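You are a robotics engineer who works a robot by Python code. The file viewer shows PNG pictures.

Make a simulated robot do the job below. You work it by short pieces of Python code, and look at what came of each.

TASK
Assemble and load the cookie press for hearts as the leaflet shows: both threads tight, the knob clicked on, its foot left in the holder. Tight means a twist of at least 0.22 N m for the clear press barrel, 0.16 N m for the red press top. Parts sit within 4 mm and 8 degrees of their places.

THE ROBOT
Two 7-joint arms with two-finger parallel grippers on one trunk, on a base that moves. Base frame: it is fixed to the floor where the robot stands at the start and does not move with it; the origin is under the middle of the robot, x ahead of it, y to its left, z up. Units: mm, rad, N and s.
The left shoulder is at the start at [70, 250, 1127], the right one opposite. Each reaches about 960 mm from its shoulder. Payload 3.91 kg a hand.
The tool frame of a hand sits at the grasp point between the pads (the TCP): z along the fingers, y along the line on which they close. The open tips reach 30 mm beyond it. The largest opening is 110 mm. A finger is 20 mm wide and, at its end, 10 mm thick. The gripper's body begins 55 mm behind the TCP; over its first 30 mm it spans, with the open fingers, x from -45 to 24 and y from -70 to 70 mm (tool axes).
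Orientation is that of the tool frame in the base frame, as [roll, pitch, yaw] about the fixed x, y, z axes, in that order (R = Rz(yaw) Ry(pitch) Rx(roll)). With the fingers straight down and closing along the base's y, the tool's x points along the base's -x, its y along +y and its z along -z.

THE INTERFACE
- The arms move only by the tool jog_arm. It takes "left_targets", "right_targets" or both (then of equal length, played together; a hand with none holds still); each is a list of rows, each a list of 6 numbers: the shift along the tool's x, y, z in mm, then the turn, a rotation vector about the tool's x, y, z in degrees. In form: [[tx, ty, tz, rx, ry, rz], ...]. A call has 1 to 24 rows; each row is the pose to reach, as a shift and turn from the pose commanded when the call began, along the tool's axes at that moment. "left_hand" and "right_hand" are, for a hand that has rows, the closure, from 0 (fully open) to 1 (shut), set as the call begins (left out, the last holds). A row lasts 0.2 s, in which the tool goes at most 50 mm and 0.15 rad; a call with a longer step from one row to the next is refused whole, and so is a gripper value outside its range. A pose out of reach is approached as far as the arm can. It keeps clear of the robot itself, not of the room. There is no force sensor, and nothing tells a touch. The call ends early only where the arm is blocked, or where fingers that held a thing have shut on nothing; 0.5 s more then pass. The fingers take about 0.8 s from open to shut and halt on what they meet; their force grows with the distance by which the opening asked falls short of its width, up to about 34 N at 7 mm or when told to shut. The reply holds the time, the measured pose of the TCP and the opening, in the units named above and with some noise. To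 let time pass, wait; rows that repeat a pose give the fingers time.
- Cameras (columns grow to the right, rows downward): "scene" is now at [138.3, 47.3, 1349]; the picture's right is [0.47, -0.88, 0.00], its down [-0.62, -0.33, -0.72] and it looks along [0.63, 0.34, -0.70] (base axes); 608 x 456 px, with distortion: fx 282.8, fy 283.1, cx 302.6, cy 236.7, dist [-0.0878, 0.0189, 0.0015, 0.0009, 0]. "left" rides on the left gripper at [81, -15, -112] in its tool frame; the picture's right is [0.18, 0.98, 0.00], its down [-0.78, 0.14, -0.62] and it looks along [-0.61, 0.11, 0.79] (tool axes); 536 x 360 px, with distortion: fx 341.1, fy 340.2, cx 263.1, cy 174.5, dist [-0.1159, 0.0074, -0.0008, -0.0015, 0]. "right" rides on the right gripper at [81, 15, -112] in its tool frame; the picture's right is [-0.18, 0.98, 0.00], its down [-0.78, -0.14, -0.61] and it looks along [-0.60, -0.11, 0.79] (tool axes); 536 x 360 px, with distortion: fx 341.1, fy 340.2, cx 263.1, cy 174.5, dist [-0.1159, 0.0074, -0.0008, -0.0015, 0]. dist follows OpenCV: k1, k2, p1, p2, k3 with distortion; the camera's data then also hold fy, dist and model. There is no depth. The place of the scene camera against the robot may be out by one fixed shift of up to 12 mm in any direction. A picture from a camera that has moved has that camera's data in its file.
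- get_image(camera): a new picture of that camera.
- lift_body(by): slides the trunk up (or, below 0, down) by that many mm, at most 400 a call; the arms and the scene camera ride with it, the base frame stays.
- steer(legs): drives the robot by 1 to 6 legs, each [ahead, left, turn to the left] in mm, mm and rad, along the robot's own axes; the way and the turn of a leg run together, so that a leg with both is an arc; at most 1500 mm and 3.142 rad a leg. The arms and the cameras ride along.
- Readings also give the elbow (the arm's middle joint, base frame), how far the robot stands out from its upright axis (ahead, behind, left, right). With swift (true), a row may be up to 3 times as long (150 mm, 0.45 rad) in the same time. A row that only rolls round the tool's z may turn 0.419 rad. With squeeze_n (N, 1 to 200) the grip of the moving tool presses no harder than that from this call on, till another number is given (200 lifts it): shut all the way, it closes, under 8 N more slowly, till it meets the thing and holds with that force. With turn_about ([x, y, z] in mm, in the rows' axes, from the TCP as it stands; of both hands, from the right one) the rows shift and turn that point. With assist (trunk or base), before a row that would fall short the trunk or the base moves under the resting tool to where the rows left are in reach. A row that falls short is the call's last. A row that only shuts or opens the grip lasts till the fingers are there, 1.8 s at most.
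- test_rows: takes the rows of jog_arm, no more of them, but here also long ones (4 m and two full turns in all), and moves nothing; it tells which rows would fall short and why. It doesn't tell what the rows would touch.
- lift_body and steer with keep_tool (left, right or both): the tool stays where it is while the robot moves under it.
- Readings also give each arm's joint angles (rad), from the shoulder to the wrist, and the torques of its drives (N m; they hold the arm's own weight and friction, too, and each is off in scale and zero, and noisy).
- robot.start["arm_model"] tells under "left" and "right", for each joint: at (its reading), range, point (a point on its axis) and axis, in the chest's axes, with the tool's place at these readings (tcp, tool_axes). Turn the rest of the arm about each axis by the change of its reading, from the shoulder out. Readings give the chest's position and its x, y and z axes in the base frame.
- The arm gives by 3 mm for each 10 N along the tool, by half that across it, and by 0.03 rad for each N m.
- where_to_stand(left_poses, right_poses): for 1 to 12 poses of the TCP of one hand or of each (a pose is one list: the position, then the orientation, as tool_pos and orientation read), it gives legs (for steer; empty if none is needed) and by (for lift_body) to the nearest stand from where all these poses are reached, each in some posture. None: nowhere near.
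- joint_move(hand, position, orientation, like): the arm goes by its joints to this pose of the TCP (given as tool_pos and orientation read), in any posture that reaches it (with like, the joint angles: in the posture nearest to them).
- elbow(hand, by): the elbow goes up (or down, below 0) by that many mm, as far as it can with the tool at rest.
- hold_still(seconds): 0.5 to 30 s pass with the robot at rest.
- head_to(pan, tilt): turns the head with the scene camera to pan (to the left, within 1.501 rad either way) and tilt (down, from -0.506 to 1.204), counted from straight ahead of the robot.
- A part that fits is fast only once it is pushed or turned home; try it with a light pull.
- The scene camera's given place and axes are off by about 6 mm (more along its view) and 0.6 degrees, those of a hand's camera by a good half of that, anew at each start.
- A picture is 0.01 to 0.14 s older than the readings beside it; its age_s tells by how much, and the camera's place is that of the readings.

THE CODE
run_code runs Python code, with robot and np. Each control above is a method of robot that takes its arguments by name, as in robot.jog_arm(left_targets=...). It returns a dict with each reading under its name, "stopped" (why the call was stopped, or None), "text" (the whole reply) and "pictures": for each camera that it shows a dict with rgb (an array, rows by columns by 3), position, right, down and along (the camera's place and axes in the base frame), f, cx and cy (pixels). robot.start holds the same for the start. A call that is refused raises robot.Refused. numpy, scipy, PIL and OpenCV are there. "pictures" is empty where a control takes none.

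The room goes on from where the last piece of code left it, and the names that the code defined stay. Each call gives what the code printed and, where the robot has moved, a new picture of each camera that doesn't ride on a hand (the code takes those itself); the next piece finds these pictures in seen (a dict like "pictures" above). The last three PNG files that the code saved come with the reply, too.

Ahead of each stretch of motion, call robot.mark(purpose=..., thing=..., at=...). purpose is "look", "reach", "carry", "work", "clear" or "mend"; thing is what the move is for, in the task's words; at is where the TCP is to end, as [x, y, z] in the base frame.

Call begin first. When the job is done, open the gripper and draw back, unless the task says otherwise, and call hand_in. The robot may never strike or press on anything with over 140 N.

Request:
begin()

```text
The code runs in /workdir/runs/start0.
clock: 0.0
left_tool_pos: [432.7, 483.3, 1091.7]
left_orientation: [-3.141, -0.002, 3.14]
left_width: 110.0
left_joint angles: [1.321, 1.442, -0.852, 1.986, 1.738, -2.011, 0.571]
left_joint torques: [12.24, 6.49, 8.26, -0.94, -0.04, 0.06, -0.08]
left_elbow: [134.4, 645.4, 1119.7]
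right_tool_pos: [416.1, 84.2, 1120.8]
right_orientation: [-3.139, 0.001, 3.14]
right_width: 110.3
right_joint angles: [1.613, 0.037, -1.11, 1.798, 1.724, -2.009, 1.803]
right_joint torques: [19.62, 0.95, 9.79, -1.16, -0.04, 0.19, 0.12]
right_elbow: [471.1, -244.7, 1152.7]
trunk travel left (down, up): [-562.0, 378.0]
robot x, y, heading: [0.9, 0.3, -0.004]
stands out: [537.0, 290.0, 722.0, 320.0]
chest position: [3.3, 2.3, 1125.6]
chest axes: [[1.0, 0.0, -0.0032], [0.0, 1.0, -0.0021], [0.0032, 0.0021, 1.0]]
head pan, tilt: [0.487, 0.768]
at 0 s; pictures: scene
```

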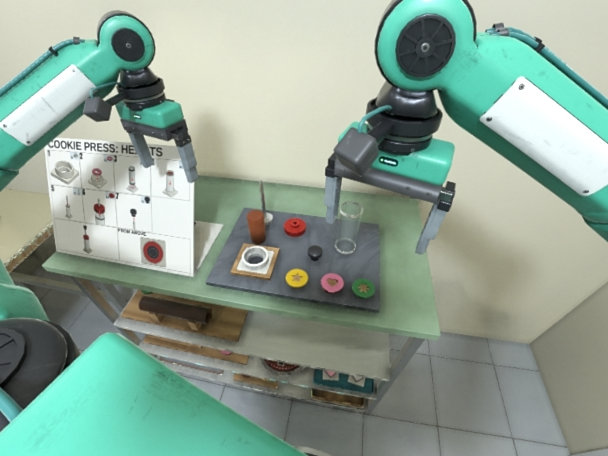

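```python
import cv2, numpy as np
from PIL import Image
print(robot.start.keys())
print(robot.start['text'])
print(robot.start['arm_model'])
def grab(cam):
    r=robot.get_image(camera=cam)
    return r['pictures'][cam]
def save(p,name,crop=None,s=2):
    im=p['rgb'] if isinstance(p,dict) else p
    if crop: im=im[crop[1]:crop[3],crop[0]:crop[2]]
    im=cv2.resize(im,None,fx=s,fy=s,interpolation=cv2.INTER_CUBIC)
    Image.fromarray(im).save(name)
P0={c:grab(c) for c in ['scene','left','right']}
for c in P0: print({k:v for k,v in P0[c].items() if k!='rgb'})
save(P0['scene'],'s.png',(30,120,230,290),6)
save(P0['left'],'l.png'); save(P0['right'],'r.png')
```

```text
dict_keys(['stopped', 'text', 'clock', 'left_tool_pos', 'left_orientation', 'left_width', 'left_joint angles', 'left_joint torques', 'left_elbow', 'right_tool_pos', 'right_orientation', 'right_width', 'right_joint angles', 'right_joint torques', 'right_elbow', 'trunk travel left (down, up)', 'robot x, y, heading', 'stands out', 'chest position', 'chest axes', 'head pan, tilt', 'pictures', 'arm_model'])
clock: 0.0
left_tool_pos: [432.7, 483.3, 1091.7]
left_orientation: [-3.141, -0.002, 3.14]
left_width: 110.0
left_joint angles: [1.321, 1.442, -0.852, 1.986, 1.738, -2.011, 0.571]
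left_joint torques: [12.24, 6.49, 8.26, -0.94, -0.04, 0.06, -0.08]
left_elbow: [134.4, 645.4, 1119.7]
right_tool_pos: [416.1, 84.2, 1120.8]
right_orientation: [-3.139, 0.001, 3.14]
right_width: 110.3
right_joint angles: [1.613, 0.037, -1.11, 1.798, 1.724, -2.009, 1.803]
right_joint torques: [19.62, 0.95, 9.79, -1.16, -0.04, 0.19, 0.12]
right_elbow: [471.1, -244.7, 1152.7]
trunk travel left (down, up): [-562.0, 378.0]
robot x, y, heading: [0.9, 0.3, -0.004]
stands out: [537.0, 290.0, 722.0, 320.0]
chest position: [3.3, 2.3, 1125.6]
chest axes: [[1.0, 0.0, -0.0032], [0.0, 1.0, -0.0021], [0.0032, 0.0021, 1.0]]
head pan, tilt: [0.487, 0.768]
{'left': {'at': [1.32034, 1.44147, -0.85207, 1.98566, 1.7387, -2.01114, 0.5702], 'range': [[-1.15192, 2.96706], [-0.40143, 2.56563], [-2.56563, 2.56563], [0.03491, 2.51327], [-2.86234, 2.86234], [-2.00713, 2.00713], [-3.00197, 3.00197]], 'point': [[66.3, 172.0, 0.9], [66.3, 247.6, 1.1], [81.3, 366.6, -2.5], [134.1, 642.4, -1.6], [233.4, 601.8, 52.3], [424.4, 478.6, 160.2], [424.7, 478.8, 105.2]], 'axis': [[0.0, -1.0, -0.0021], [0.2447, -0.002, 0.9696], [-0.125, -0.9917, 0.0295], [0.4489, -0.083, -0.8897], [-0.7593, 0.4895, -0.4288], [-0.5395, -0.842, -0.0058], [-0.0055, -0.0034, 1.0]], 'slides': [False, False, False, False, False, False, False], 'tcp': [425.5, 479.3, -29.8], 'tool_axes': [[-1.0, -0.0004, -0.0055], [-0.0004, 1.0, 0.0034], [0.0055, 0.0034, -1.0]]}, 'right': {'at': [1.61268, 0.03718, -1.10951, 1.79682, 1.72386, -2.00957, 1.80327], 'range': [[-1.15192, 2.96706], [-0.40143, 2.56563], [-2.56563, 2.56563], [0.03491, 2.51327], [-2.86234, 2.86234], [-2.00713, 2.00713], [-3.00197, 3.00197]], 'point': [[66.3, -176.8, 0.2], [66.3, -252.4, 0.0], [186.1, -256.8, 5.4], [465.9, -249.4, 27.0], [460.5, -142.0, 80.3], [407.4, 79.3, 187.7],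 [407.7, 79.5, 132.7]], 'axis': [[0.0, -1.0, -0.0021], [0.0451, 0.0021, -0.999], [0.9983, -0.0373, 0.045], [-0.0569, -0.4466, 0.8929], [-0.2109, 0.8796, 0.4265], [0.9731, 0.2302, 0.0063], [0.0057, 0.0033, -1.0]], 'slides': [False, False, False, False, False, False, False], 'tcp': [408.5, 79.9, -2.3], 'tool_axes': [[-1.0, 0.0001, -0.0057], [0.0001, 1.0, 0.0033], [0.0057, 0.0033, -1.0]]}}
{'position': array([ 138.3,   47.3, 1349. ]), 'right': array([ 4.682e-01, -8.836e-01,  3.000e-04]), 'down': array([-0.6163, -0.3268, -0.7165]), 'along': array([ 0.6333,  0.3352, -0.6976]), 'f': 282.8, 'cx': 302.6, 'cy': 236.7, 'fy': 283.1, 'dist': array([-0.0878,  0.0189,  0.0015,  0.0009,  0.    ]), 'model': 'radial', 'age_s': 0.032}
{'position': array([ 352.2,  469.6, 1202.9]), 'right': array([-0.1791,  0.9838, -0.    ]), 'down': array([0.7759, 0.1413, 0.6147]), 'along': array([ 0.6048,  0.1101, -0.7887]), 'f': 341.1, 'cx': 263.1, 'cy': 174.5, 'fy': 340.2, 'dist': array([-0.1159,  0.0074, -0.0008, -0.0015,  0.    ]), 'model': 'radial', 'age_s': 0.017}
{'position': array([ 336.1,   99.9, 1232.9]), 'right': array([ 1.777e-01,  9.841e-01, -5.000e-04]), 'down': array([ 0.776 , -0.1399,  0.615 ]), 'along': array([ 0.6051, -0.1097, -0.7885]), 'f': 341.1, 'cx': 263.1, 'cy': 174.5, 'fy': 340.2, 'dist': array([-0.1159,  0.0074, -0.0008, -0.0015,  0.    ]), 'model': 'radial', 'age_s': 0.027}
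at 0 s; pictures: s.png, l.png, r.png
```

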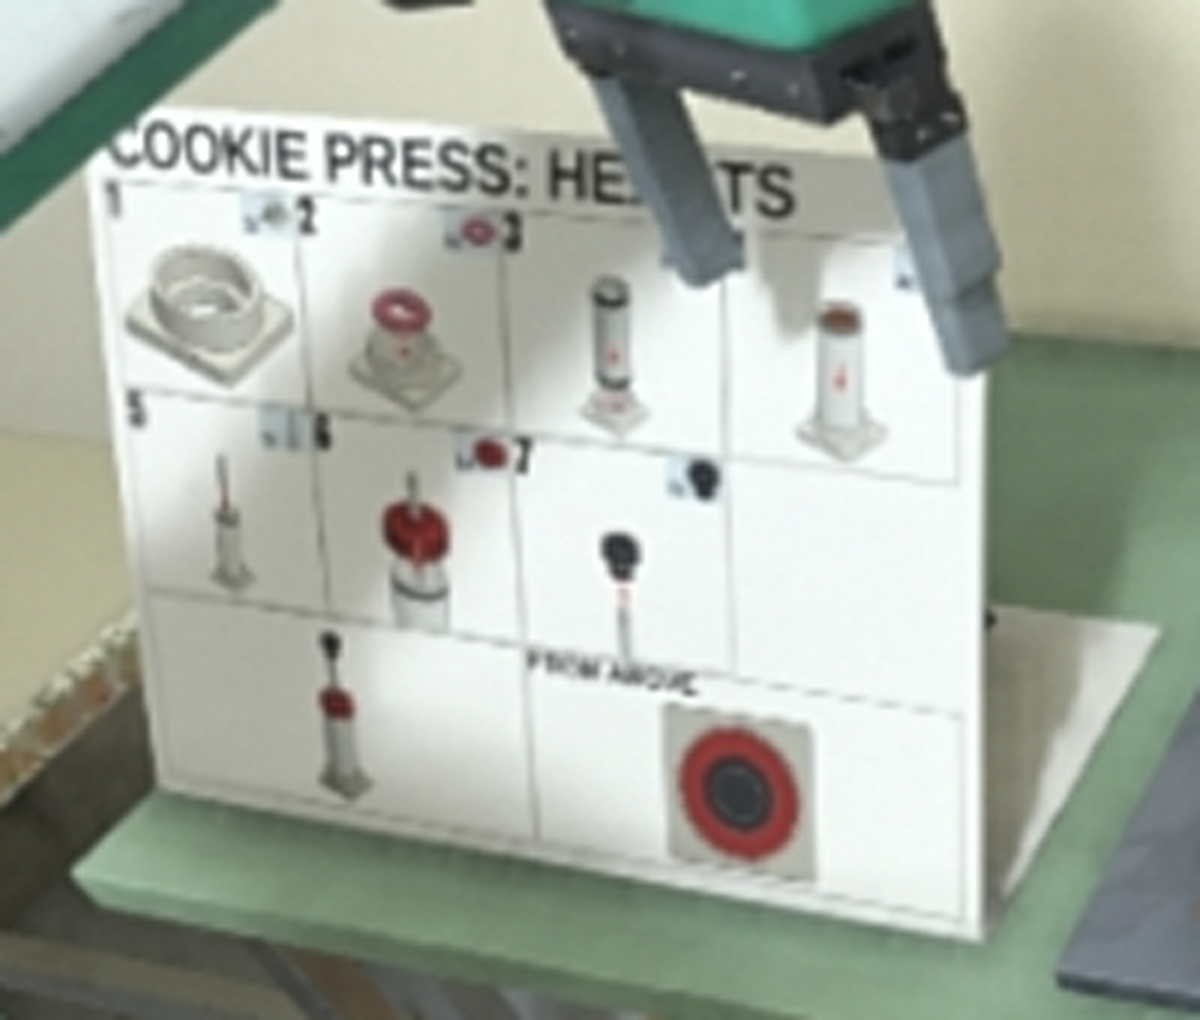

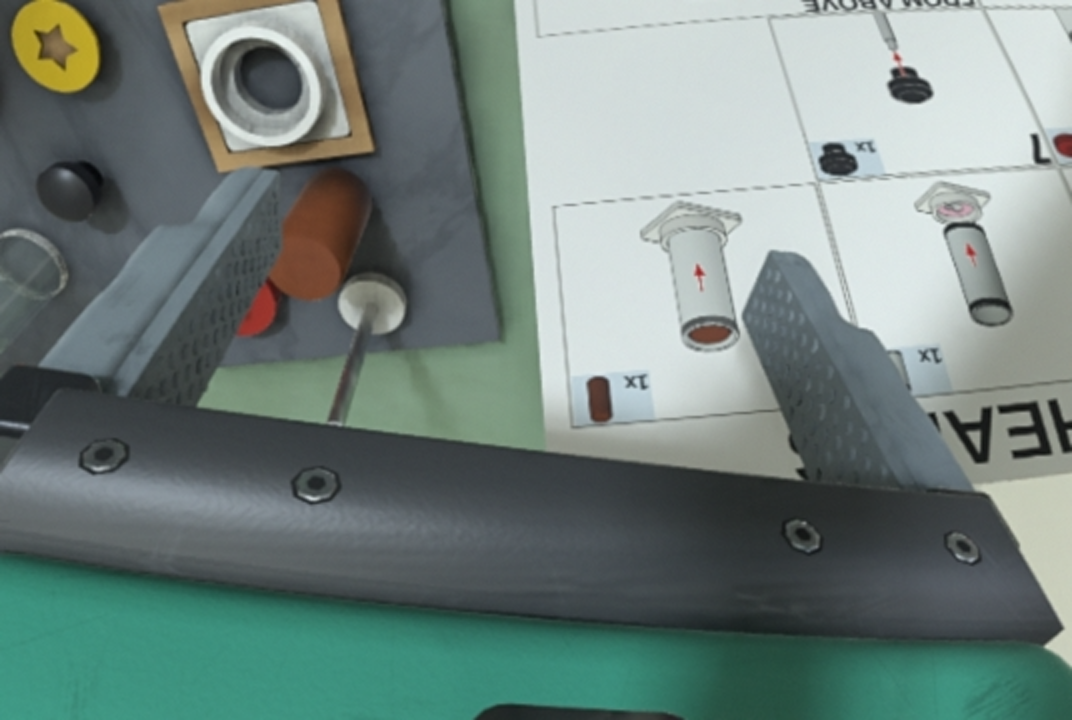

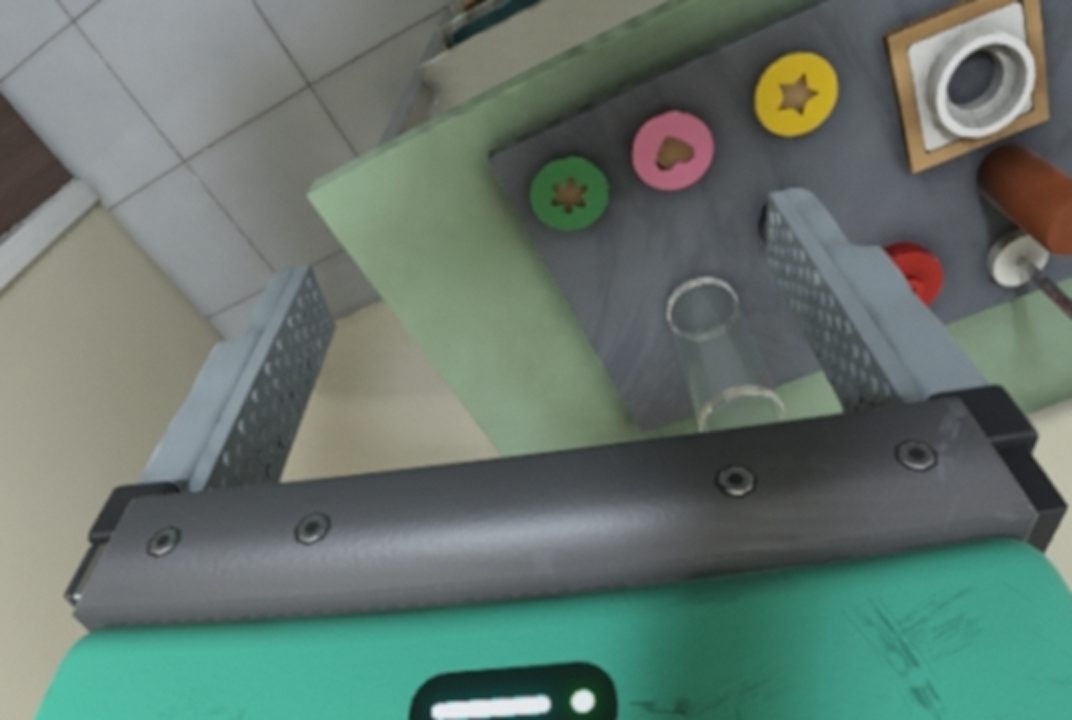

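```python
def avg(cam,n=6):
    ps=[grab(cam) for i in range(n)]
    p=dict(ps[-1]); p['rgb']=np.mean([q['rgb'].astype(float) for q in ps],0).round().astype(np.uint8)
    for k in ['position','right','down','along']: p[k]=np.mean([q[k] for q in ps],0)
    return p
P0={c:avg(c,8) for c in ['scene','left','right']}
save(P0['scene'],'s.png',(195,165,395,320),7)
save(P0['left'],'l.png',(0,0,270,230),5); save(P0['right'],'r.png',(236,0,536,230),5)
print(robot.get_image(camera='scene')['text'])
```

```text
taken
at 0 s; pictures: s.png, l.png, r.png
```

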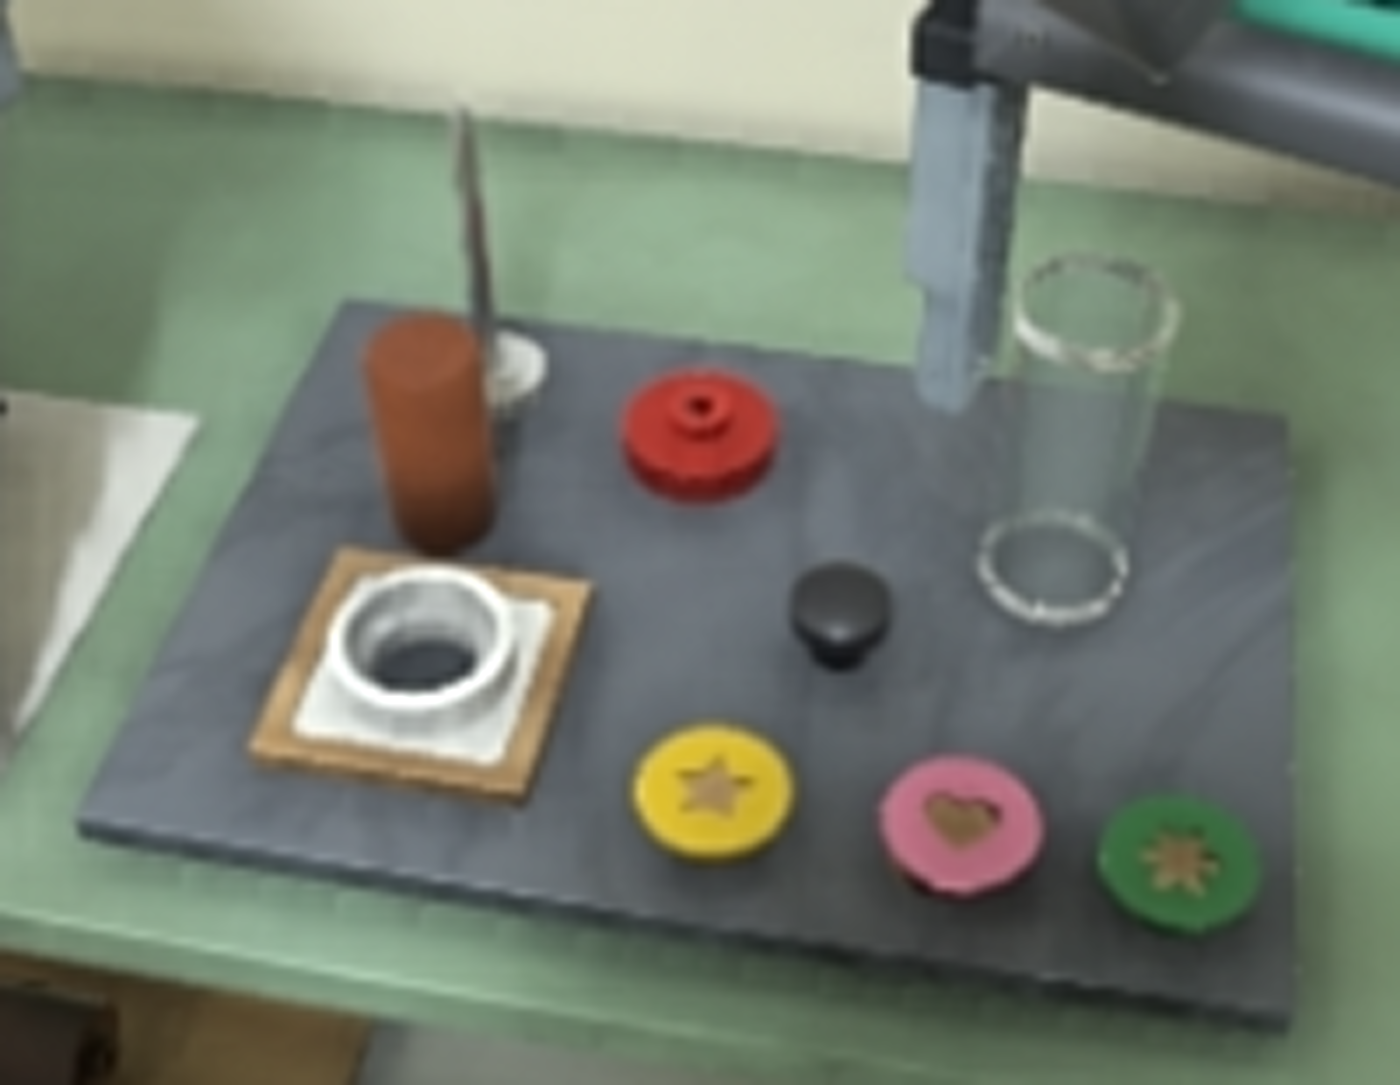

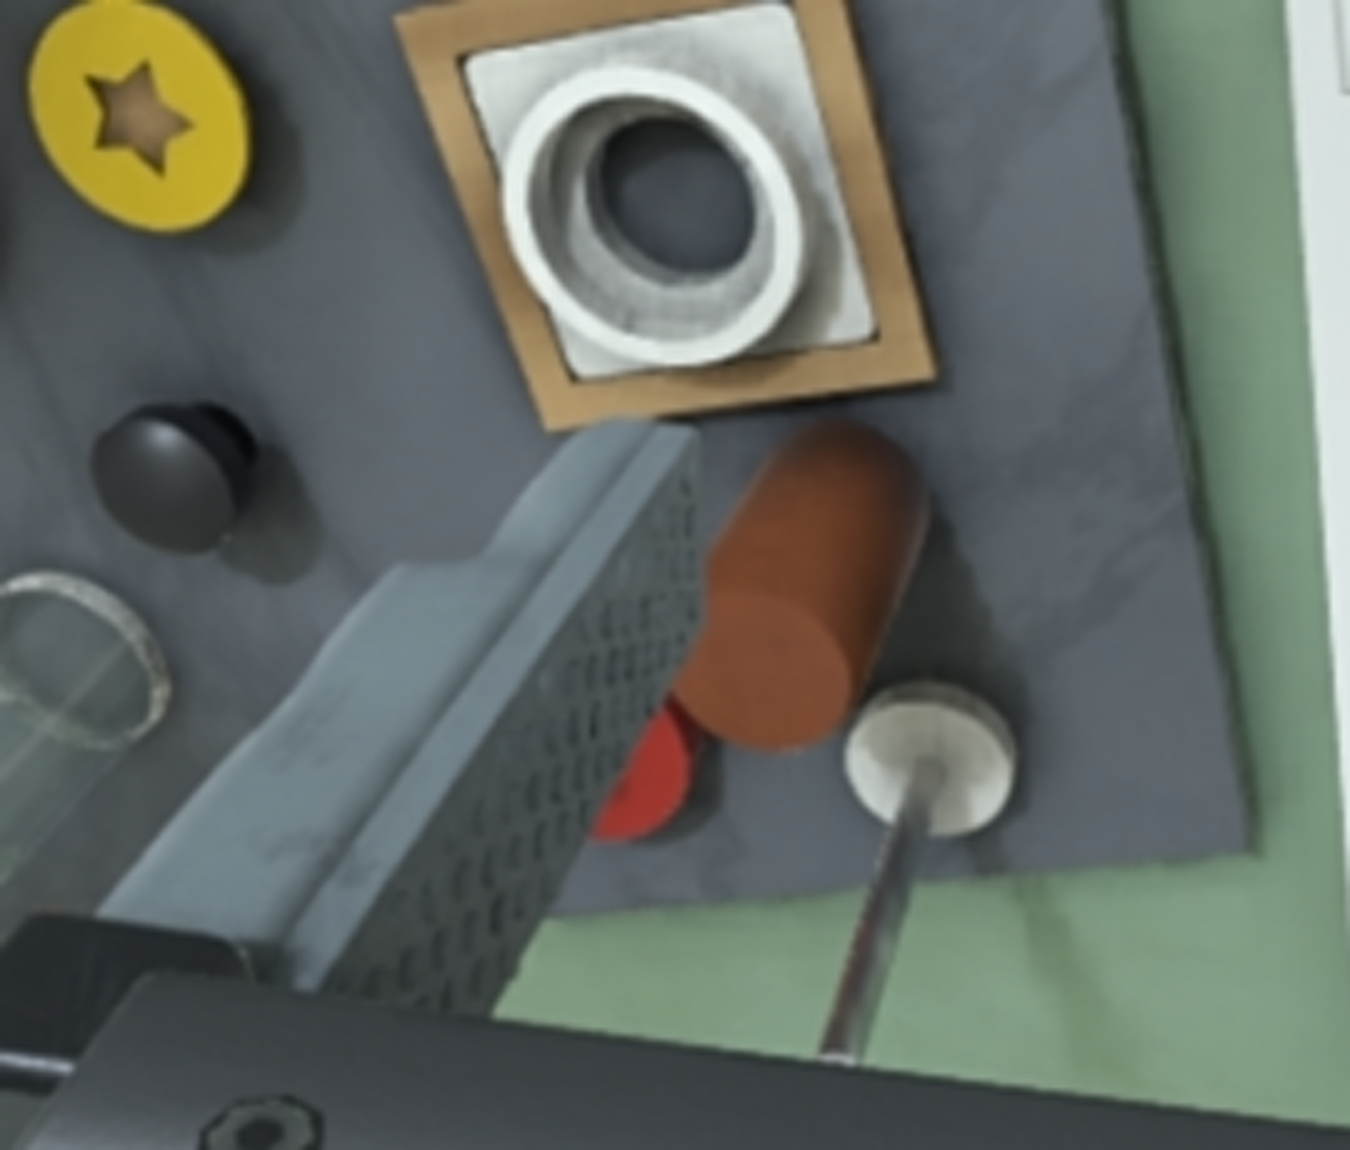

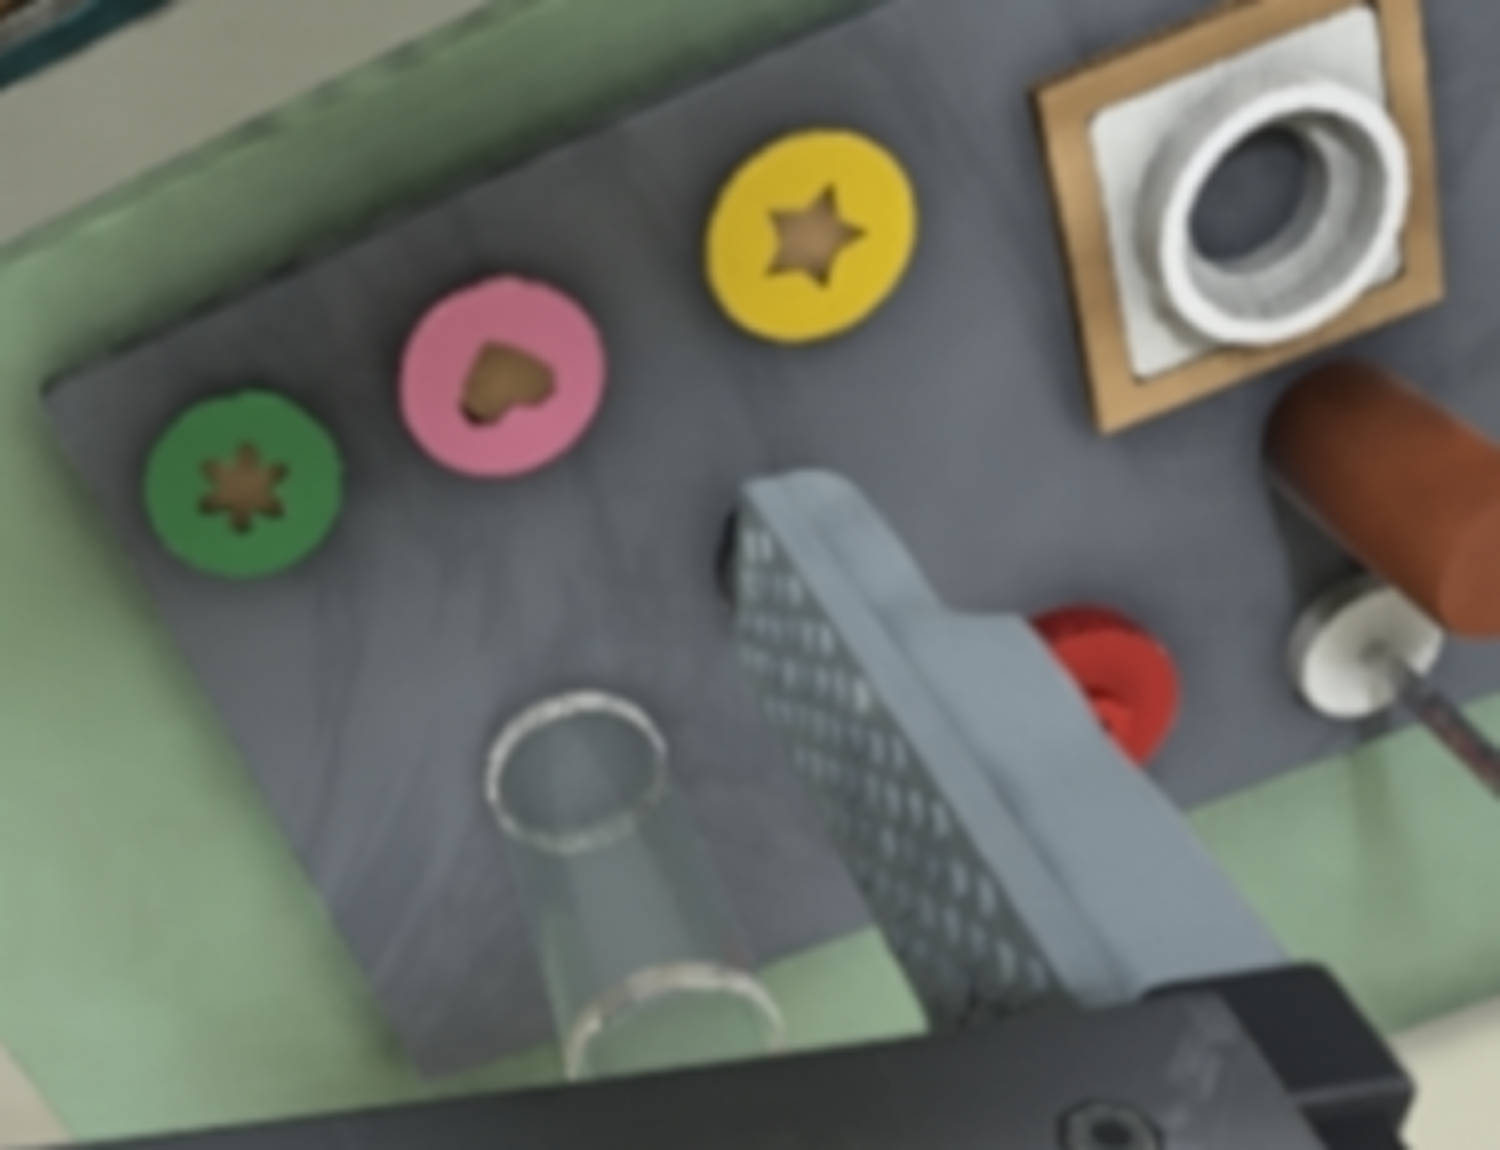

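```python
from scipy.spatial.transform import Rotation as Rot
from scipy.optimize import least_squares
np.set_printoptions(precision=3,suppress=True,linewidth=160)
def KD(p): return np.array([[p['f'],0,p['cx']],[0,p['fy'],p['cy']],[0,0,1.]]),np.array(p['dist'],float)
def camR(p):
    R=np.array([p['right'],p['down'],p['along']]).T
    u,_,v=np.linalg.svd(R); return u@v
def ray(p,uv):
    K,D=KD(p)
    xy=cv2.undistortPointsIter(np.array(uv,float).reshape(-1,1,2),K,D,None,None,(3,50,1e-9)).reshape(-1,2)
    d=np.c_[xy,np.ones(len(xy))]@camR(p).T
    d/=np.linalg.norm(d,axis=1)[:,None]
    return d if np.ndim(uv)>1 else d[0]
def proj(p,X):
    X=np.array(X,float); c=(X.reshape(-1,3)-p['position'])@camR(p)
    x=c[:,0]/c[:,2]; y=c[:,1]/c[:,2]; k1,k2,p1,p2,k3=p['dist']; r2=x*x+y*y
    f=1+k1*r2+k2*r2**2+k3*r2**3
    u=p['f']*(x*f+2*p1*x*y+p2*(r2+2*x*x))+p['cx']; v=p['fy']*(y*f+p1*(r2+2*y*y)+2*p2*x*y)+p['cy']
    o=np.c_[u,v]; return o if X.ndim>1 else o[0]
def onz(p,uv,z):
    d=ray(p,uv); t=(z-p['position'][2])/d[...,2]
    return p['position']+d*np.array(t)[...,None]
def tri(obs):
    A=np.zeros((3,3));b=np.zeros(3)
    for p,uv in obs:
        d=ray(p,uv);M=np.eye(3)-np.outer(d,d);A+=M;b+=M@p['position']
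    X=np.linalg.solve(A,b)
    return X,[proj(p,X)-uv for p,uv in obs]
def un(xy,o,s): return (np.array(xy,float)+.5)/s-.5+np.array(o)
S=lambda *a:un(a,(195,165),7); L=lambda *a:un(a,(0,0),5); R_=lambda *a:un(a,(236,0),5)
obs={'hFL':dict(scene=S(342,548),left=L(936,376),right=R_(1444,296)),
'hFR':dict(scene=S(596,583),left=L(548,431),right=R_(1104,435)),
'hNR':dict(scene=S(527,787),left=L(394,17),right=R_(1036,94)),
'star':dict(scene=S(714,788),left=L(137,115),right=R_(812,236)),
'rim':dict(scene=S(422,635),left=L(652,214),right=R_(1283,213)),
'dough':dict(scene=S(423,350),left=L(762,670)),
'piston':dict(scene=S(493,366),left=L(930,767),right=R_(1372,652)),
'matFL':dict(scene=S(345,300),left=L(1250,852)),
'matNR':dict(scene=S(1290,1015),right=R_(45,398)),
'matFR':dict(scene=S(1288,417),right=R_(425,1080)),
'pink':dict(scene=S(961,823),right=R_(502,377)),
'green':dict(scene=S(1180,860),right=R_(243,485)),
'barB':dict(scene=S(1053,566),left=L(70,660),right=R_(576,770)),
'barT':dict(scene=S(1096,312),right=R_(677,1052)),
'knob':dict(scene=S(841,603),left=L(166,482)),
'top':dict(scene=S(701,404),right=R_(1103,725)),
}
for k,o in obs.items():
    X,e=tri([(P0[c],uv) for c,uv in o.items()]); print(k,X,np.ravel(e))
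def adj(p,d):
    q=dict(p);R=Rot.from_rotvec(d[3:]).as_matrix()@camR(p);q['position']=p['position']+d[:3]
    q['right'],q['down'],q['along']=R.T;return q
cs=['scene','left','right'];ks=list(obs)
def res(x):
    r=[];C={}
    for i,c in enumerate(cs):
        d=x[6*i:6*i+6];C[c]=adj(P0[c],d)
        r+=list(d[:3]/(6 if i==0 else 2))+list(d[3:]/np.radians(.4 if i==0 else .25))
    for j,k in enumerate(ks):
        for c,uv in obs[k].items(): r+=list((proj(C[c],x[18+3*j:21+3*j])-uv)/.5)
    return np.array(r)
x0=np.r_[np.zeros(18),np.ravel([tri([(P0[c],uv) for c,uv in obs[k].items()])[0] for k in ks])]
s=least_squares(res,x0,loss='soft_l1');print(s.cost);print(s.x[:18].reshape(3,6))
C0={c:adj(P0[c],s.x[6*i:6*i+6]) for i,c in enumerate(cs)}
X0={k:s.x[18+3*j:21+3*j] for j,k in enumerate(ks)}
for k in ks: print(k,X0[k])
```

```text
hFL [514.005 410.904 833.603] [ 2.174  1.275  0.028  3.469  4.955 -3.439]
hFR [541.367 320.155 834.715] [ 1.825  1.243 -0.29   3.127  4.301 -2.847]
hNR [451.612 292.691 835.319] [ 1.712  1.586 -0.567  4.198  4.94  -3.437]
star [475.23  236.691 843.692] [ 1.644  1.121 -0.408  3.31   3.944 -3.217]
rim [481.636 351.508 848.521] [ 2.091  1.522 -0.257  4.182  5.424 -3.728]
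dough [543.678 391.906 915.278] [-0.36   0.537 -0.539  1.458]
piston [621.361 414.894 836.271] [ 2.155  1.733 -0.132  3.084  5.132 -2.141]
matFL [628.78  501.195 838.02 ] [-0.169  0.254 -0.226  0.619]
matNR [491.662  50.585 831.358] [ 1.275 -0.158  1.659 -1.377]
matFR [677.709 121.001 895.785] [ 1.155 -0.514  1.362 -1.679]
pink [499.338 161.589 846.762] [ 1.762  0.314  3.097 -1.315]
green [512.409  96.113 854.829] [ 1.453 -0.08   2.108 -1.471]
barB [626.392 179.824 833.644] [ 1.643  1.245 -0.705  1.578  3.733 -1.115]
barT [590.492 169.102 983.944] [ 1.811 -0.023  3.273 -1.667]
knob [554.086 236.002 856.988] [-0.399  0.617 -0.518  1.411]
top [628.922 326.495 848.544] [1.439 1.258 3.796 0.635]
8.589064619016122
[[-0.486 -0.882 -5.636 -0.004 -0.001 -0.004]
 [ 3.385 -0.106 -1.185  0.001 -0.     0.   ]
 [-3.024  0.204  2.186  0.002  0.001  0.009]]
hFL [513.742 410.982 831.249]
hFR [541.791 320.546 831.485]
hNR [451.715 292.537 830.686]
star [475.963 236.551 839.503]
rim [481.723 351.542 844.883]
dough [550.786 390.637 905.547]
piston [621.058 415.155 833.628]
matFL [640.286 503.021 824.336]
matNR [496.463  48.533 816.793]
matFR [743.096 127.258 832.796]
pink [500.911 161.86  838.093]
green [518.882  95.614 838.859]
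barB [628.992 179.63  828.546]
barT [631.594 180.31  943.726]
knob [559.859 232.604 848.106]
top [609.691 315.026 866.134]
at 0 s; pictures: none, as the robot has not moved
```

```python
im=P0['left']['rgb'][0:250,255:536][::-1,::-1].copy()
save(im,'leaf.png',None,5)
save(P0['scene'],'s.png',(40,135,200,280),8)
sc=C0['scene']
def height(p,uv,xy):
    d=ray(p,uv);t=((np.array(xy[:2])-p['position'][:2])@d[:2])/(d[:2]@d[:2]);return p['position']+t*d
print('rod top',height(sc,S(462,108),X0['piston']))
def diam(p,a,b,z): return np.linalg.norm(onz(p,a,z)-onz(p,b,z))
print('pink',diam(sc,S(880,820),S(1044,828),838),'rim',diam(sc,S(329,637),S(515,633),845),'top',diam(sc,S(622,428),S(780,428),838),'knob',diam(sc,S(790,605),S(893,605),848),'dough',diam(sc,S(362,352),S(485,348),905),'barrel',diam(sc,S(1013,310),S(1180,314),944),diam(sc,S(977,566),S(1131,566),826))
print('piston',diam(C0['left'],L(846,760),L(1016,768),833))
print(onz(sc,S(700,425),838),onz(sc,S(701,404),845))
```

```text
rod top [620.486 415.901 955.558]
pink 51.578574849128664 rim 63.05691611801456 top 60.18629990039248 knob 35.12744119314921 dough 42.53286772146168 barrel 53.98931183650361 56.27021157113966
piston 44.77803360241425
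[626.211 324.371 838.   ] [630.075 325.946 845.   ]
at 0 s; pictures: leaf.png, s.png
```

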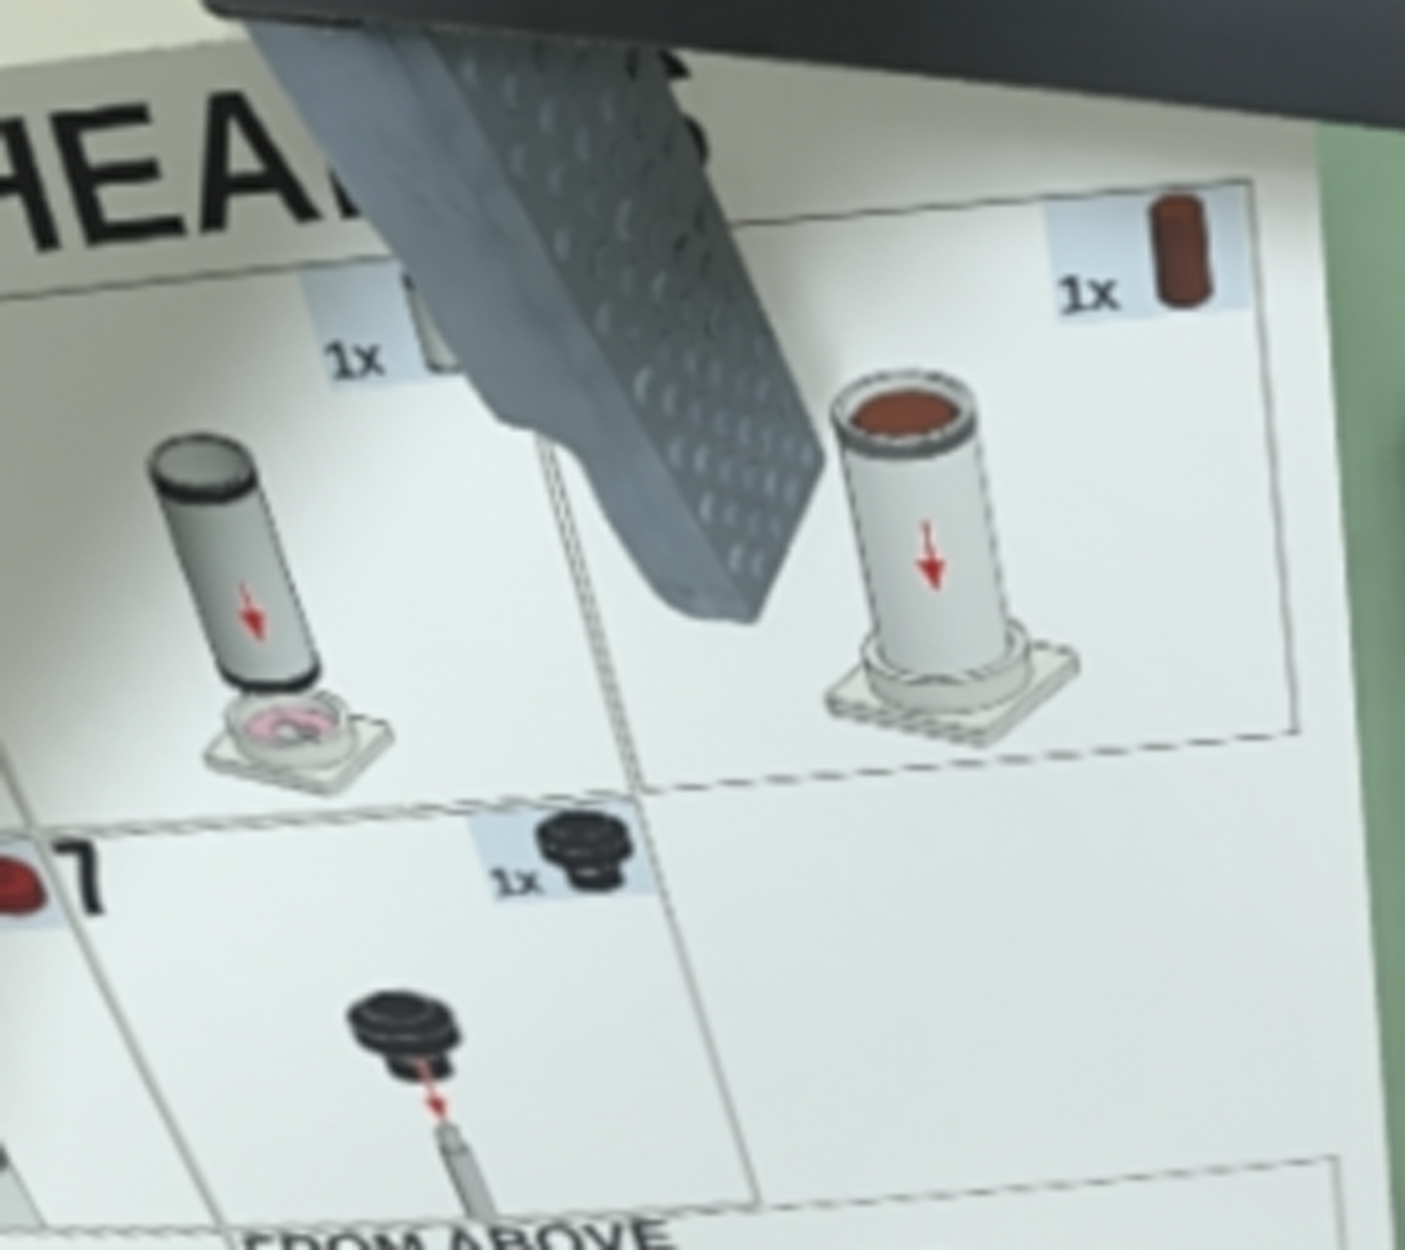

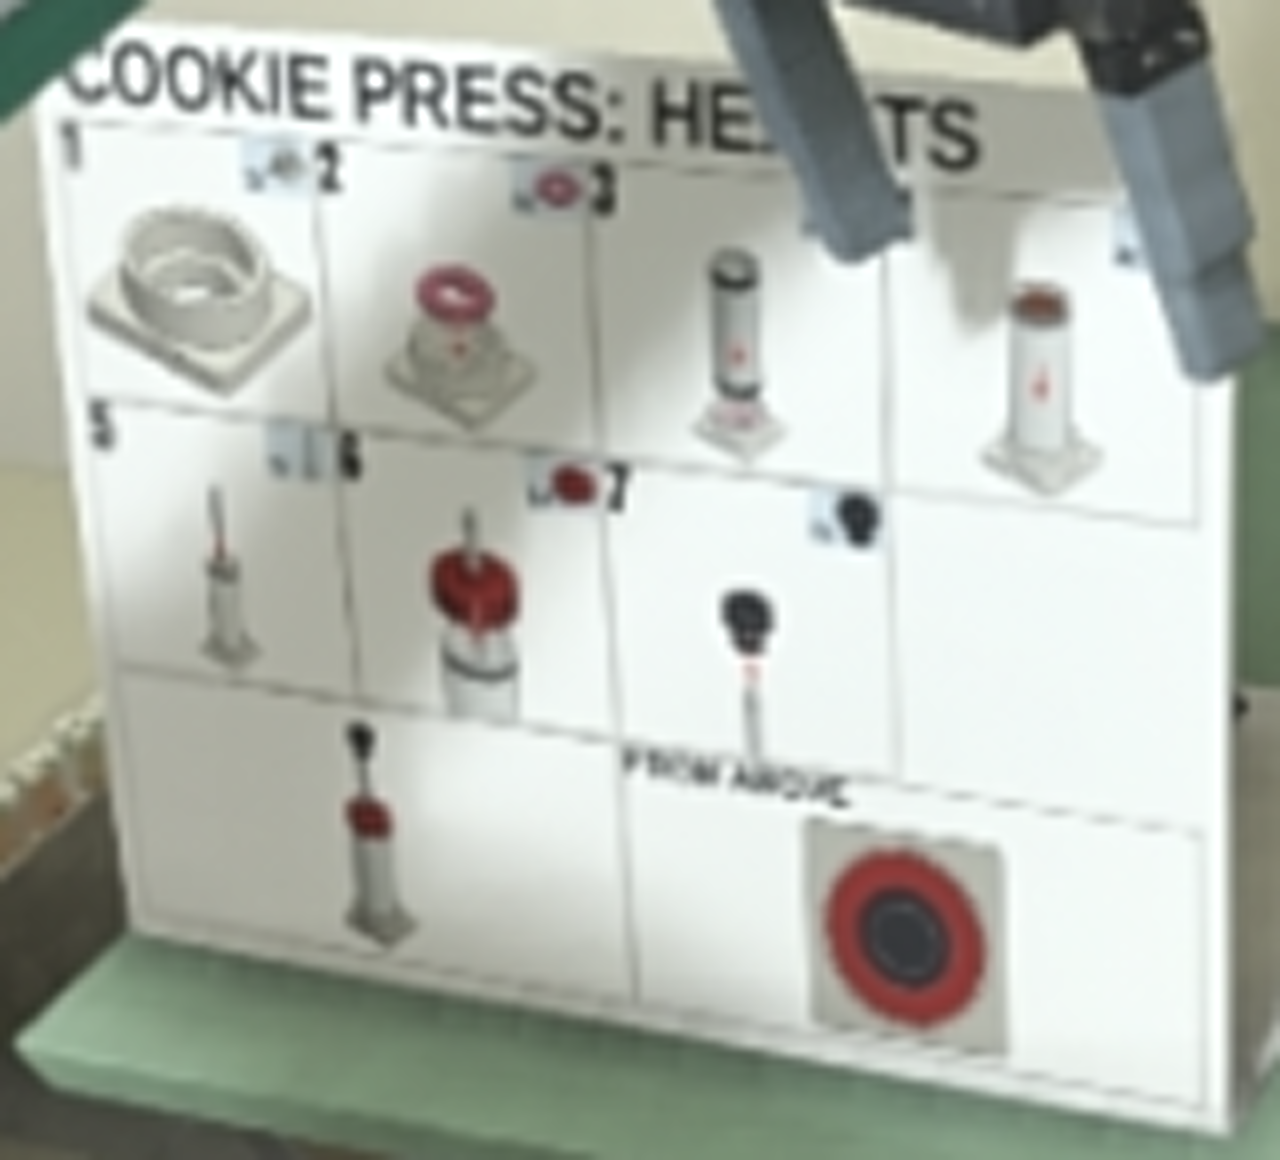

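```python
S8=lambda *a:un(a,(40,135),8)
LF=lambda x,y: np.array([535,249])-un((x,y),(0,0),5)
pts=[]
for a,b in [((1197,527),(1298,735)),((886,492),(641,795)),((901,779),(760,1204)),((746,607),(404,1022)),((1040,297),(905,413)),((735,265),(202,463))]:
    X,e=tri([(C0['scene'],S8(*a)),(C0['left'],LF(*b))]);print(X,np.ravel(e));pts.append(X)
pts+= [onz(sc,S8(1230,1137),815),onz(sc,S8(135,932),815)]
pts=np.array(pts);print(pts[-2:])
c=pts.mean(0);n=np.linalg.svd(pts-c)[2][2];print(n,(pts-c)@n)
for a in [(1245,100),(25,10)]:
    d=ray(sc,S8(*a));print(sc['position']+d*((c-sc['position'])@n)/(d@n))
for c in ['left','right','scene']:
    ps=[grab(c) for i in range(6)]
    print(np.array([np.r_[p['position'],p['along']*1000] for p in ps]))
r=robot.get_image(camera='right');print(r.keys())
print(robot.test_rows(right_targets=[[-84,78,200,0,0,0]]))
```

```text
[464.157 499.798 968.714] [ 0.365 -0.329  0.689 -1.288]
[435.609 594.999 967.87 ] [ 0.652 -0.295  1.491 -1.606]
[395.235 582.866 892.726] [ 0.149 -0.05   0.303 -0.307]
[402.045 636.338 933.885] [ 0.579 -0.124  1.366 -1.053]
[ 476.874  554.18  1020.267] [ 0.159 -0.161  0.345 -0.659]
[ 450.126  650.797 1019.981] [ 0.518 -0.178  1.392 -1.133]
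[[377.934 461.639 815.   ]
 [259.562 857.677 815.   ]]
[-0.823 -0.247  0.512] [-0.266 -0.753 -2.981 -0.749  2.2    0.168  1.465  0.917]
[ 523.544  506.221 1067.836]
[ 402.875  911.582 1069.719]
[[ 352.2  469.6 1202.9  604.8  110.1 -788.7]
 [ 352.2  469.6 1202.9  604.8  110.1 -788.7]
 [ 352.2  469.6 1202.9  604.8  110.1 -788.7]
 [ 352.2  469.6 1202.9  604.8  110.1 -788.7]
 [ 352.2  469.6 1202.9  604.8  110.1 -788.7]
 [ 352.2  469.6 1202.9  604.8  110.1 -788.7]]
[[ 336.1   99.9 1232.9  605.1 -109.7 -788.5]
 [ 336.1   99.9 1232.9  605.1 -109.7 -788.5]
 [ 336.1   99.9 1232.9  605.1 -109.7 -788.5]
 [ 336.1   99.9 1232.9  605.1 -109.7 -788.5]
 [ 336.1   99.9 1232.9  605.1 -109.7 -788.5]
 [ 336.1   99.9 1232.9  605.1 -109.7 -788.5]]
[[ 138.3   47.3 1349.   633.3  335.2 -697.6]
 [ 138.3   47.3 1349.   633.3  335.2 -697.6]
 [ 138.3   47.3 1349.   633.3  335.2 -697.6]
 [ 138.3   47.3 1349.   633.3  335.2 -697.6]
 [ 138.3   47.3 1349.   633.3  335.2 -697.6]
 [ 138.3   47.3 1349.   633.3  335.2 -697.6]]
dict_keys(['stopped', 'text', 'taken', 'pictures'])
{'stopped': None, 'text': 'every row is in reach', 'every row is in reach': '', 'pictures': {}}
at 0 s; pictures: scene
```

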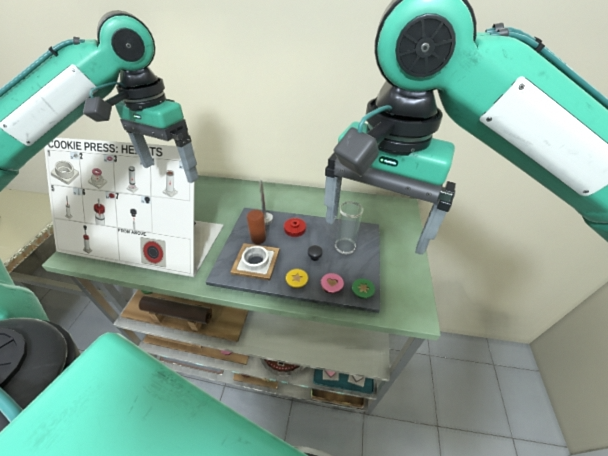

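```python
AM=robot.start['arm_model']
CH=np.array([2.,1.,1126.]); CHR=np.array(robot.start['chest axes']).T
def fk(h,q,dz=0):
    m=AM[h];R=np.eye(3);t=np.zeros(3);pts=[]
    for i in range(7):
        p=np.array(m['point'][i]);a=np.array(m['axis'][i]);a=a/np.linalg.norm(a)
        pts.append(R@p+t)
        Ri=Rot.from_rotvec(a*(q[i]-m['at'][i])).as_matrix()
        t=R@(p-Ri@p)+t;R=R@Ri
    o=CH+[0,0,dz]
    return CHR@(R@m['tcp']+t)+o,CHR@R@np.array(m['tool_axes']).T,np.array(pts)@CHR.T+o
def ori(psi,th=0):
    # psi: azimuth in which the hand camera looks; th>0: fingers pitched toward that azimuth
    return Rot.from_euler('z',psi,degrees=True).as_matrix()@Rot.from_euler('y',-th,degrees=True).as_matrix()@np.diag([-1.,1,-1])
def ik(h,p,R,q0,dz=0):
    lo,hi=np.array(AM[h]['range']).T;q0=np.clip(q0,lo+1e-3,hi-1e-3)
    def f(q):
        t,Rr,_=fk(h,q,dz);return np.r_[t-p,300*Rot.from_matrix(Rr@R.T).as_rotvec(),2*(q-q0)]
    s=least_squares(f,q0,bounds=(lo,hi));return s.x,np.linalg.norm(s.fun[:6])
LA,LB,LC=np.array([378,462,815.]),np.array([524,506,1068.]),np.array([260,858,815.])
LP=np.array([LA+(LB-LA)*a+(LC-LA)*b for a in np.linspace(0,1,30) for b in np.linspace(0,1,30)])
def clear(a,b): return min(np.linalg.norm(LP-(a+(b-a)*t),axis=1).min() for t in np.linspace(0,1,20))
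keys=[('disc',(501,162,865),-30,0),('foot',(482,351,876),-30,0),('barrel',(630,180,935),100,0),('bar2',(482,351,975),100,0),('bar',(482,351,945),-30,0),('bar3',(482,351,945),-160,0),('dough',(551,391,915),20,0),('d2',(482,351,1045),20,0),('pl',(621,415,955),20,0),('pl2',(482,351,1095),20,0),('top',(638,325,850),0,-30),('top2',(492,351,1085),0,-30),('top3',(492,351,970),0,-30),('top4',(482,341,970),-90,-30),('top5',(472,351,970),-170,-30),('knob',(560,233,865),-30,0),('knob2',(482,351,1100),-30,0)]
for dz in [0,150,250]:
    q=np.array(AM['left']['at']);q,_=ik('left',np.array([433,484,1091]),ori(0),q,dz);print(dz)
    for n_,p,ps,th in keys:
        q,e=ik('left',np.array(p,float),ori(ps,th),q,dz);t,_,pts=fk('left',q,dz)
        print(f'{n_:7s}',round(e,1),q.round(2),pts[3].round(),round(clear(pts[3],pts[5])),round(clear(pts[5],t)))
```

```text
0
disc    0.0 [ 1.11  0.71 -1.21  2.01  1.27 -1.76  0.68] [353. 496. 992.] 103 323
foot    0.0 [ 1.06  1.18 -1.13  2.06  1.39 -1.62  0.31] [ 219.  612. 1051.] 121 136
barrel  0.0 [ 1.19  0.55 -1.    1.6   1.23 -1.92  2.64] [ 397.  442. 1004.] 90 343
bar2    0.0 [ 1.06  1.13 -0.85  2.07  1.5  -1.9   2.6 ] [ 237.  603. 1048.] 152 139
bar     0.0 [ 1.05  1.15 -0.93  2.08  1.47 -1.81  0.32] [ 229.  607. 1049.] 143 137
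bar3    0.0 [ 1.09  1.16 -0.97  2.08  1.48 -1.79 -1.94] [ 228.  609. 1055.] 144 137
dough   0.0 [ 0.95  1.04 -0.81  1.82  1.32 -1.84  0.98] [ 250.  587. 1013.] 79 118
d2      0.0 [ 1.25  1.1  -0.86  2.03  1.63 -2.01  1.24] [ 256.  599. 1078.] 177 149
pl      0.0 [ 1.22  0.97 -1.    1.55  1.36 -1.83  0.85] [ 297.  569. 1053.] 59 133
pl2     0.0 [ 1.51  1.12 -1.05  1.99  1.75 -2.01  1.25] [ 260.  601. 1125.] 208 162
top     0.0 [ 1.28  0.63 -1.33  1.1   1.57 -2.    0.49] [ 391.  467. 1036.] 68 262
top2    0.0 [ 2.04  0.97 -1.9   1.69  2.19 -2.01  0.76] [ 287.  568. 1230.] 195 157
top3    0.0 [ 1.88  0.99 -1.97  1.74  2.06 -1.81  0.72] [ 295.  572. 1190.] 122 140
top4    0.0 [ 2.    0.93 -2.07  2.12  1.49 -1.79 -0.46] [ 303.  558. 1224.] 201 148
top5    0.0 [ 2.09  1.35 -2.1   2.39  1.13 -1.29 -1.87] [ 165.  635. 1169.] 225 137
knob    0.0 [ 1.77  0.79 -2.02  1.85  1.62 -1.24  0.49] [ 359.  520. 1176.] 144 272
knob2   0.0 [ 2.16  1.15 -1.83  1.98  1.9  -1.74  0.3 ] [ 222.  606. 1223.] 248 163
150
disc    0.0 [ 0.95  0.69 -1.38  1.86  1.06 -1.49  0.62] [ 331.  489. 1093.] 163 323
foot    0.0 [ 0.92  1.12 -1.34  1.92  1.18 -1.33  0.3 ] [ 224.  599. 1162.] 134 136
barrel  0.0 [ 0.97  0.53 -1.04  1.52  1.04 -1.71  2.56] [ 365.  436. 1083.] 152 343
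bar2    0.0 [ 0.79  1.12 -0.95  2.03  1.25 -1.62  2.54] [ 210.  602. 1153.] 171 139
bar     0.0 [ 0.88  1.14 -1.13  2.    1.24 -1.5   0.29] [ 214.  605. 1166.] 159 137
bar3    0.0 [ 0.99  1.16 -1.26  2.    1.27 -1.46 -1.97] [ 219.  608. 1184.] 160 137
dough   0.1 [ 0.79  1.02 -0.98  1.73  1.18 -1.53  0.94] [ 234.  582. 1128.] 95 118
d2      0.0 [ 0.9   1.14 -0.89  2.07  1.37 -1.75  1.17] [ 219.  605. 1174.] 207 149
pl      0.0 [ 0.95  0.93 -0.98  1.5   1.21 -1.61  0.8 ] [ 280.  560. 1139.] 88 133
pl2     0.0 [ 1.02  1.14 -0.89  2.08  1.46 -1.83  1.19] [ 229.  606. 1193.] 236 162
top     0.1 [ 1.05  0.49 -1.19  0.85  1.31 -1.85  0.32] [ 386.  420. 1102.] 117 262
top2    0.0 [ 1.36  1.01 -1.36  1.73  1.83 -2.01  0.8 ] [ 294.  577. 1233.] 194 157
top3    0.0 [ 1.21  0.98 -1.44  1.67  1.69 -1.83  0.71] [ 294.  569. 1194.] 124 140
top4    0.0 [ 1.39  0.95 -1.75  2.04  1.1  -1.81 -0.44] [ 313.  562. 1228.] 198 148
top5    0.0 [ 1.45  1.31 -1.91  2.3   0.68 -1.13 -1.71] [ 189.  630. 1254.] 228 137
knob    0.0 [ 1.16  0.78 -1.58  1.7   1.23 -1.31  0.44] [ 342.  515. 1155.] 146 272
knob2   0.0 [ 1.44  1.21 -1.37  2.08  1.56 -1.66  0.33] [ 226.  617. 1259.] 255 163
250
disc    0.0 [ 0.85  0.63 -1.46  1.67  0.96 -1.32  0.56] [ 321.  469. 1158.] 201 323
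foot    0.0 [ 0.82  1.02 -1.43  1.74  1.08 -1.15  0.28] [ 236.  579. 1224.] 141 136
barrel  0.0 [ 0.84  0.48 -1.06  1.38  0.93 -1.56  2.48] [ 346.  417. 1142.] 194 343
bar2    0.0 [ 0.64  1.06 -0.99  1.92  1.09 -1.46  2.5 ] [ 202.  589. 1214.] 179 139
bar     0.0 [ 0.78  1.08 -1.24  1.87  1.11 -1.32  0.27] [ 218.  592. 1234.] 166 137
bar3    0.0 [ 0.94  1.09 -1.45  1.87  1.16 -1.25 -1.97] [ 233.  595. 1260.] 166 137
dough   0.1 [ 0.71  0.95 -1.07  1.58  1.1  -1.35  0.9 ] [ 237.  564. 1196.] 104 118
d2      0.0 [ 0.78  1.12 -1.    2.    1.21 -1.55  1.14] [ 209.  601. 1249.] 222 149
pl      0.0 [ 0.86  0.87 -1.05  1.37  1.16 -1.42  0.76] [ 279.  544. 1207.] 109 133
pl2     0.0 [ 0.87  1.14 -0.99  2.05  1.3  -1.63  1.16] [ 214.  606. 1268.] 256 162
top     0.2 [ 0.99  0.3  -1.19  0.44  1.22 -1.68  0.11] [ 398.  348. 1171.] 172 262
top2    0.0 [ 0.98  0.94 -1.08  1.68  1.58 -2.01  0.74] [ 282.  561. 1245.] 202 157
top3    0.0 [ 0.86  0.88 -1.16  1.54  1.44 -1.83  0.62] [ 279.  544. 1206.] 134 140
top4    0.0 [ 1.06  0.9  -1.59  1.91  0.87 -1.76 -0.48] [ 299.  549. 1245.] 211 148
top5    0.0 [ 1.13  1.21 -1.83  2.15  0.44 -1.03 -1.6 ] [ 209.  617. 1304.] 230 137
knob    0.0 [ 0.84  0.68 -1.35  1.51  1.02 -1.3   0.32] [ 313.  486. 1165.] 171 272
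knob2   0.0 [ 1.03  1.18 -1.17  2.05  1.34 -1.57  0.31] [ 218.  611. 1295.] 263 163
at 0 s; pictures: none, as the robot has not moved
```

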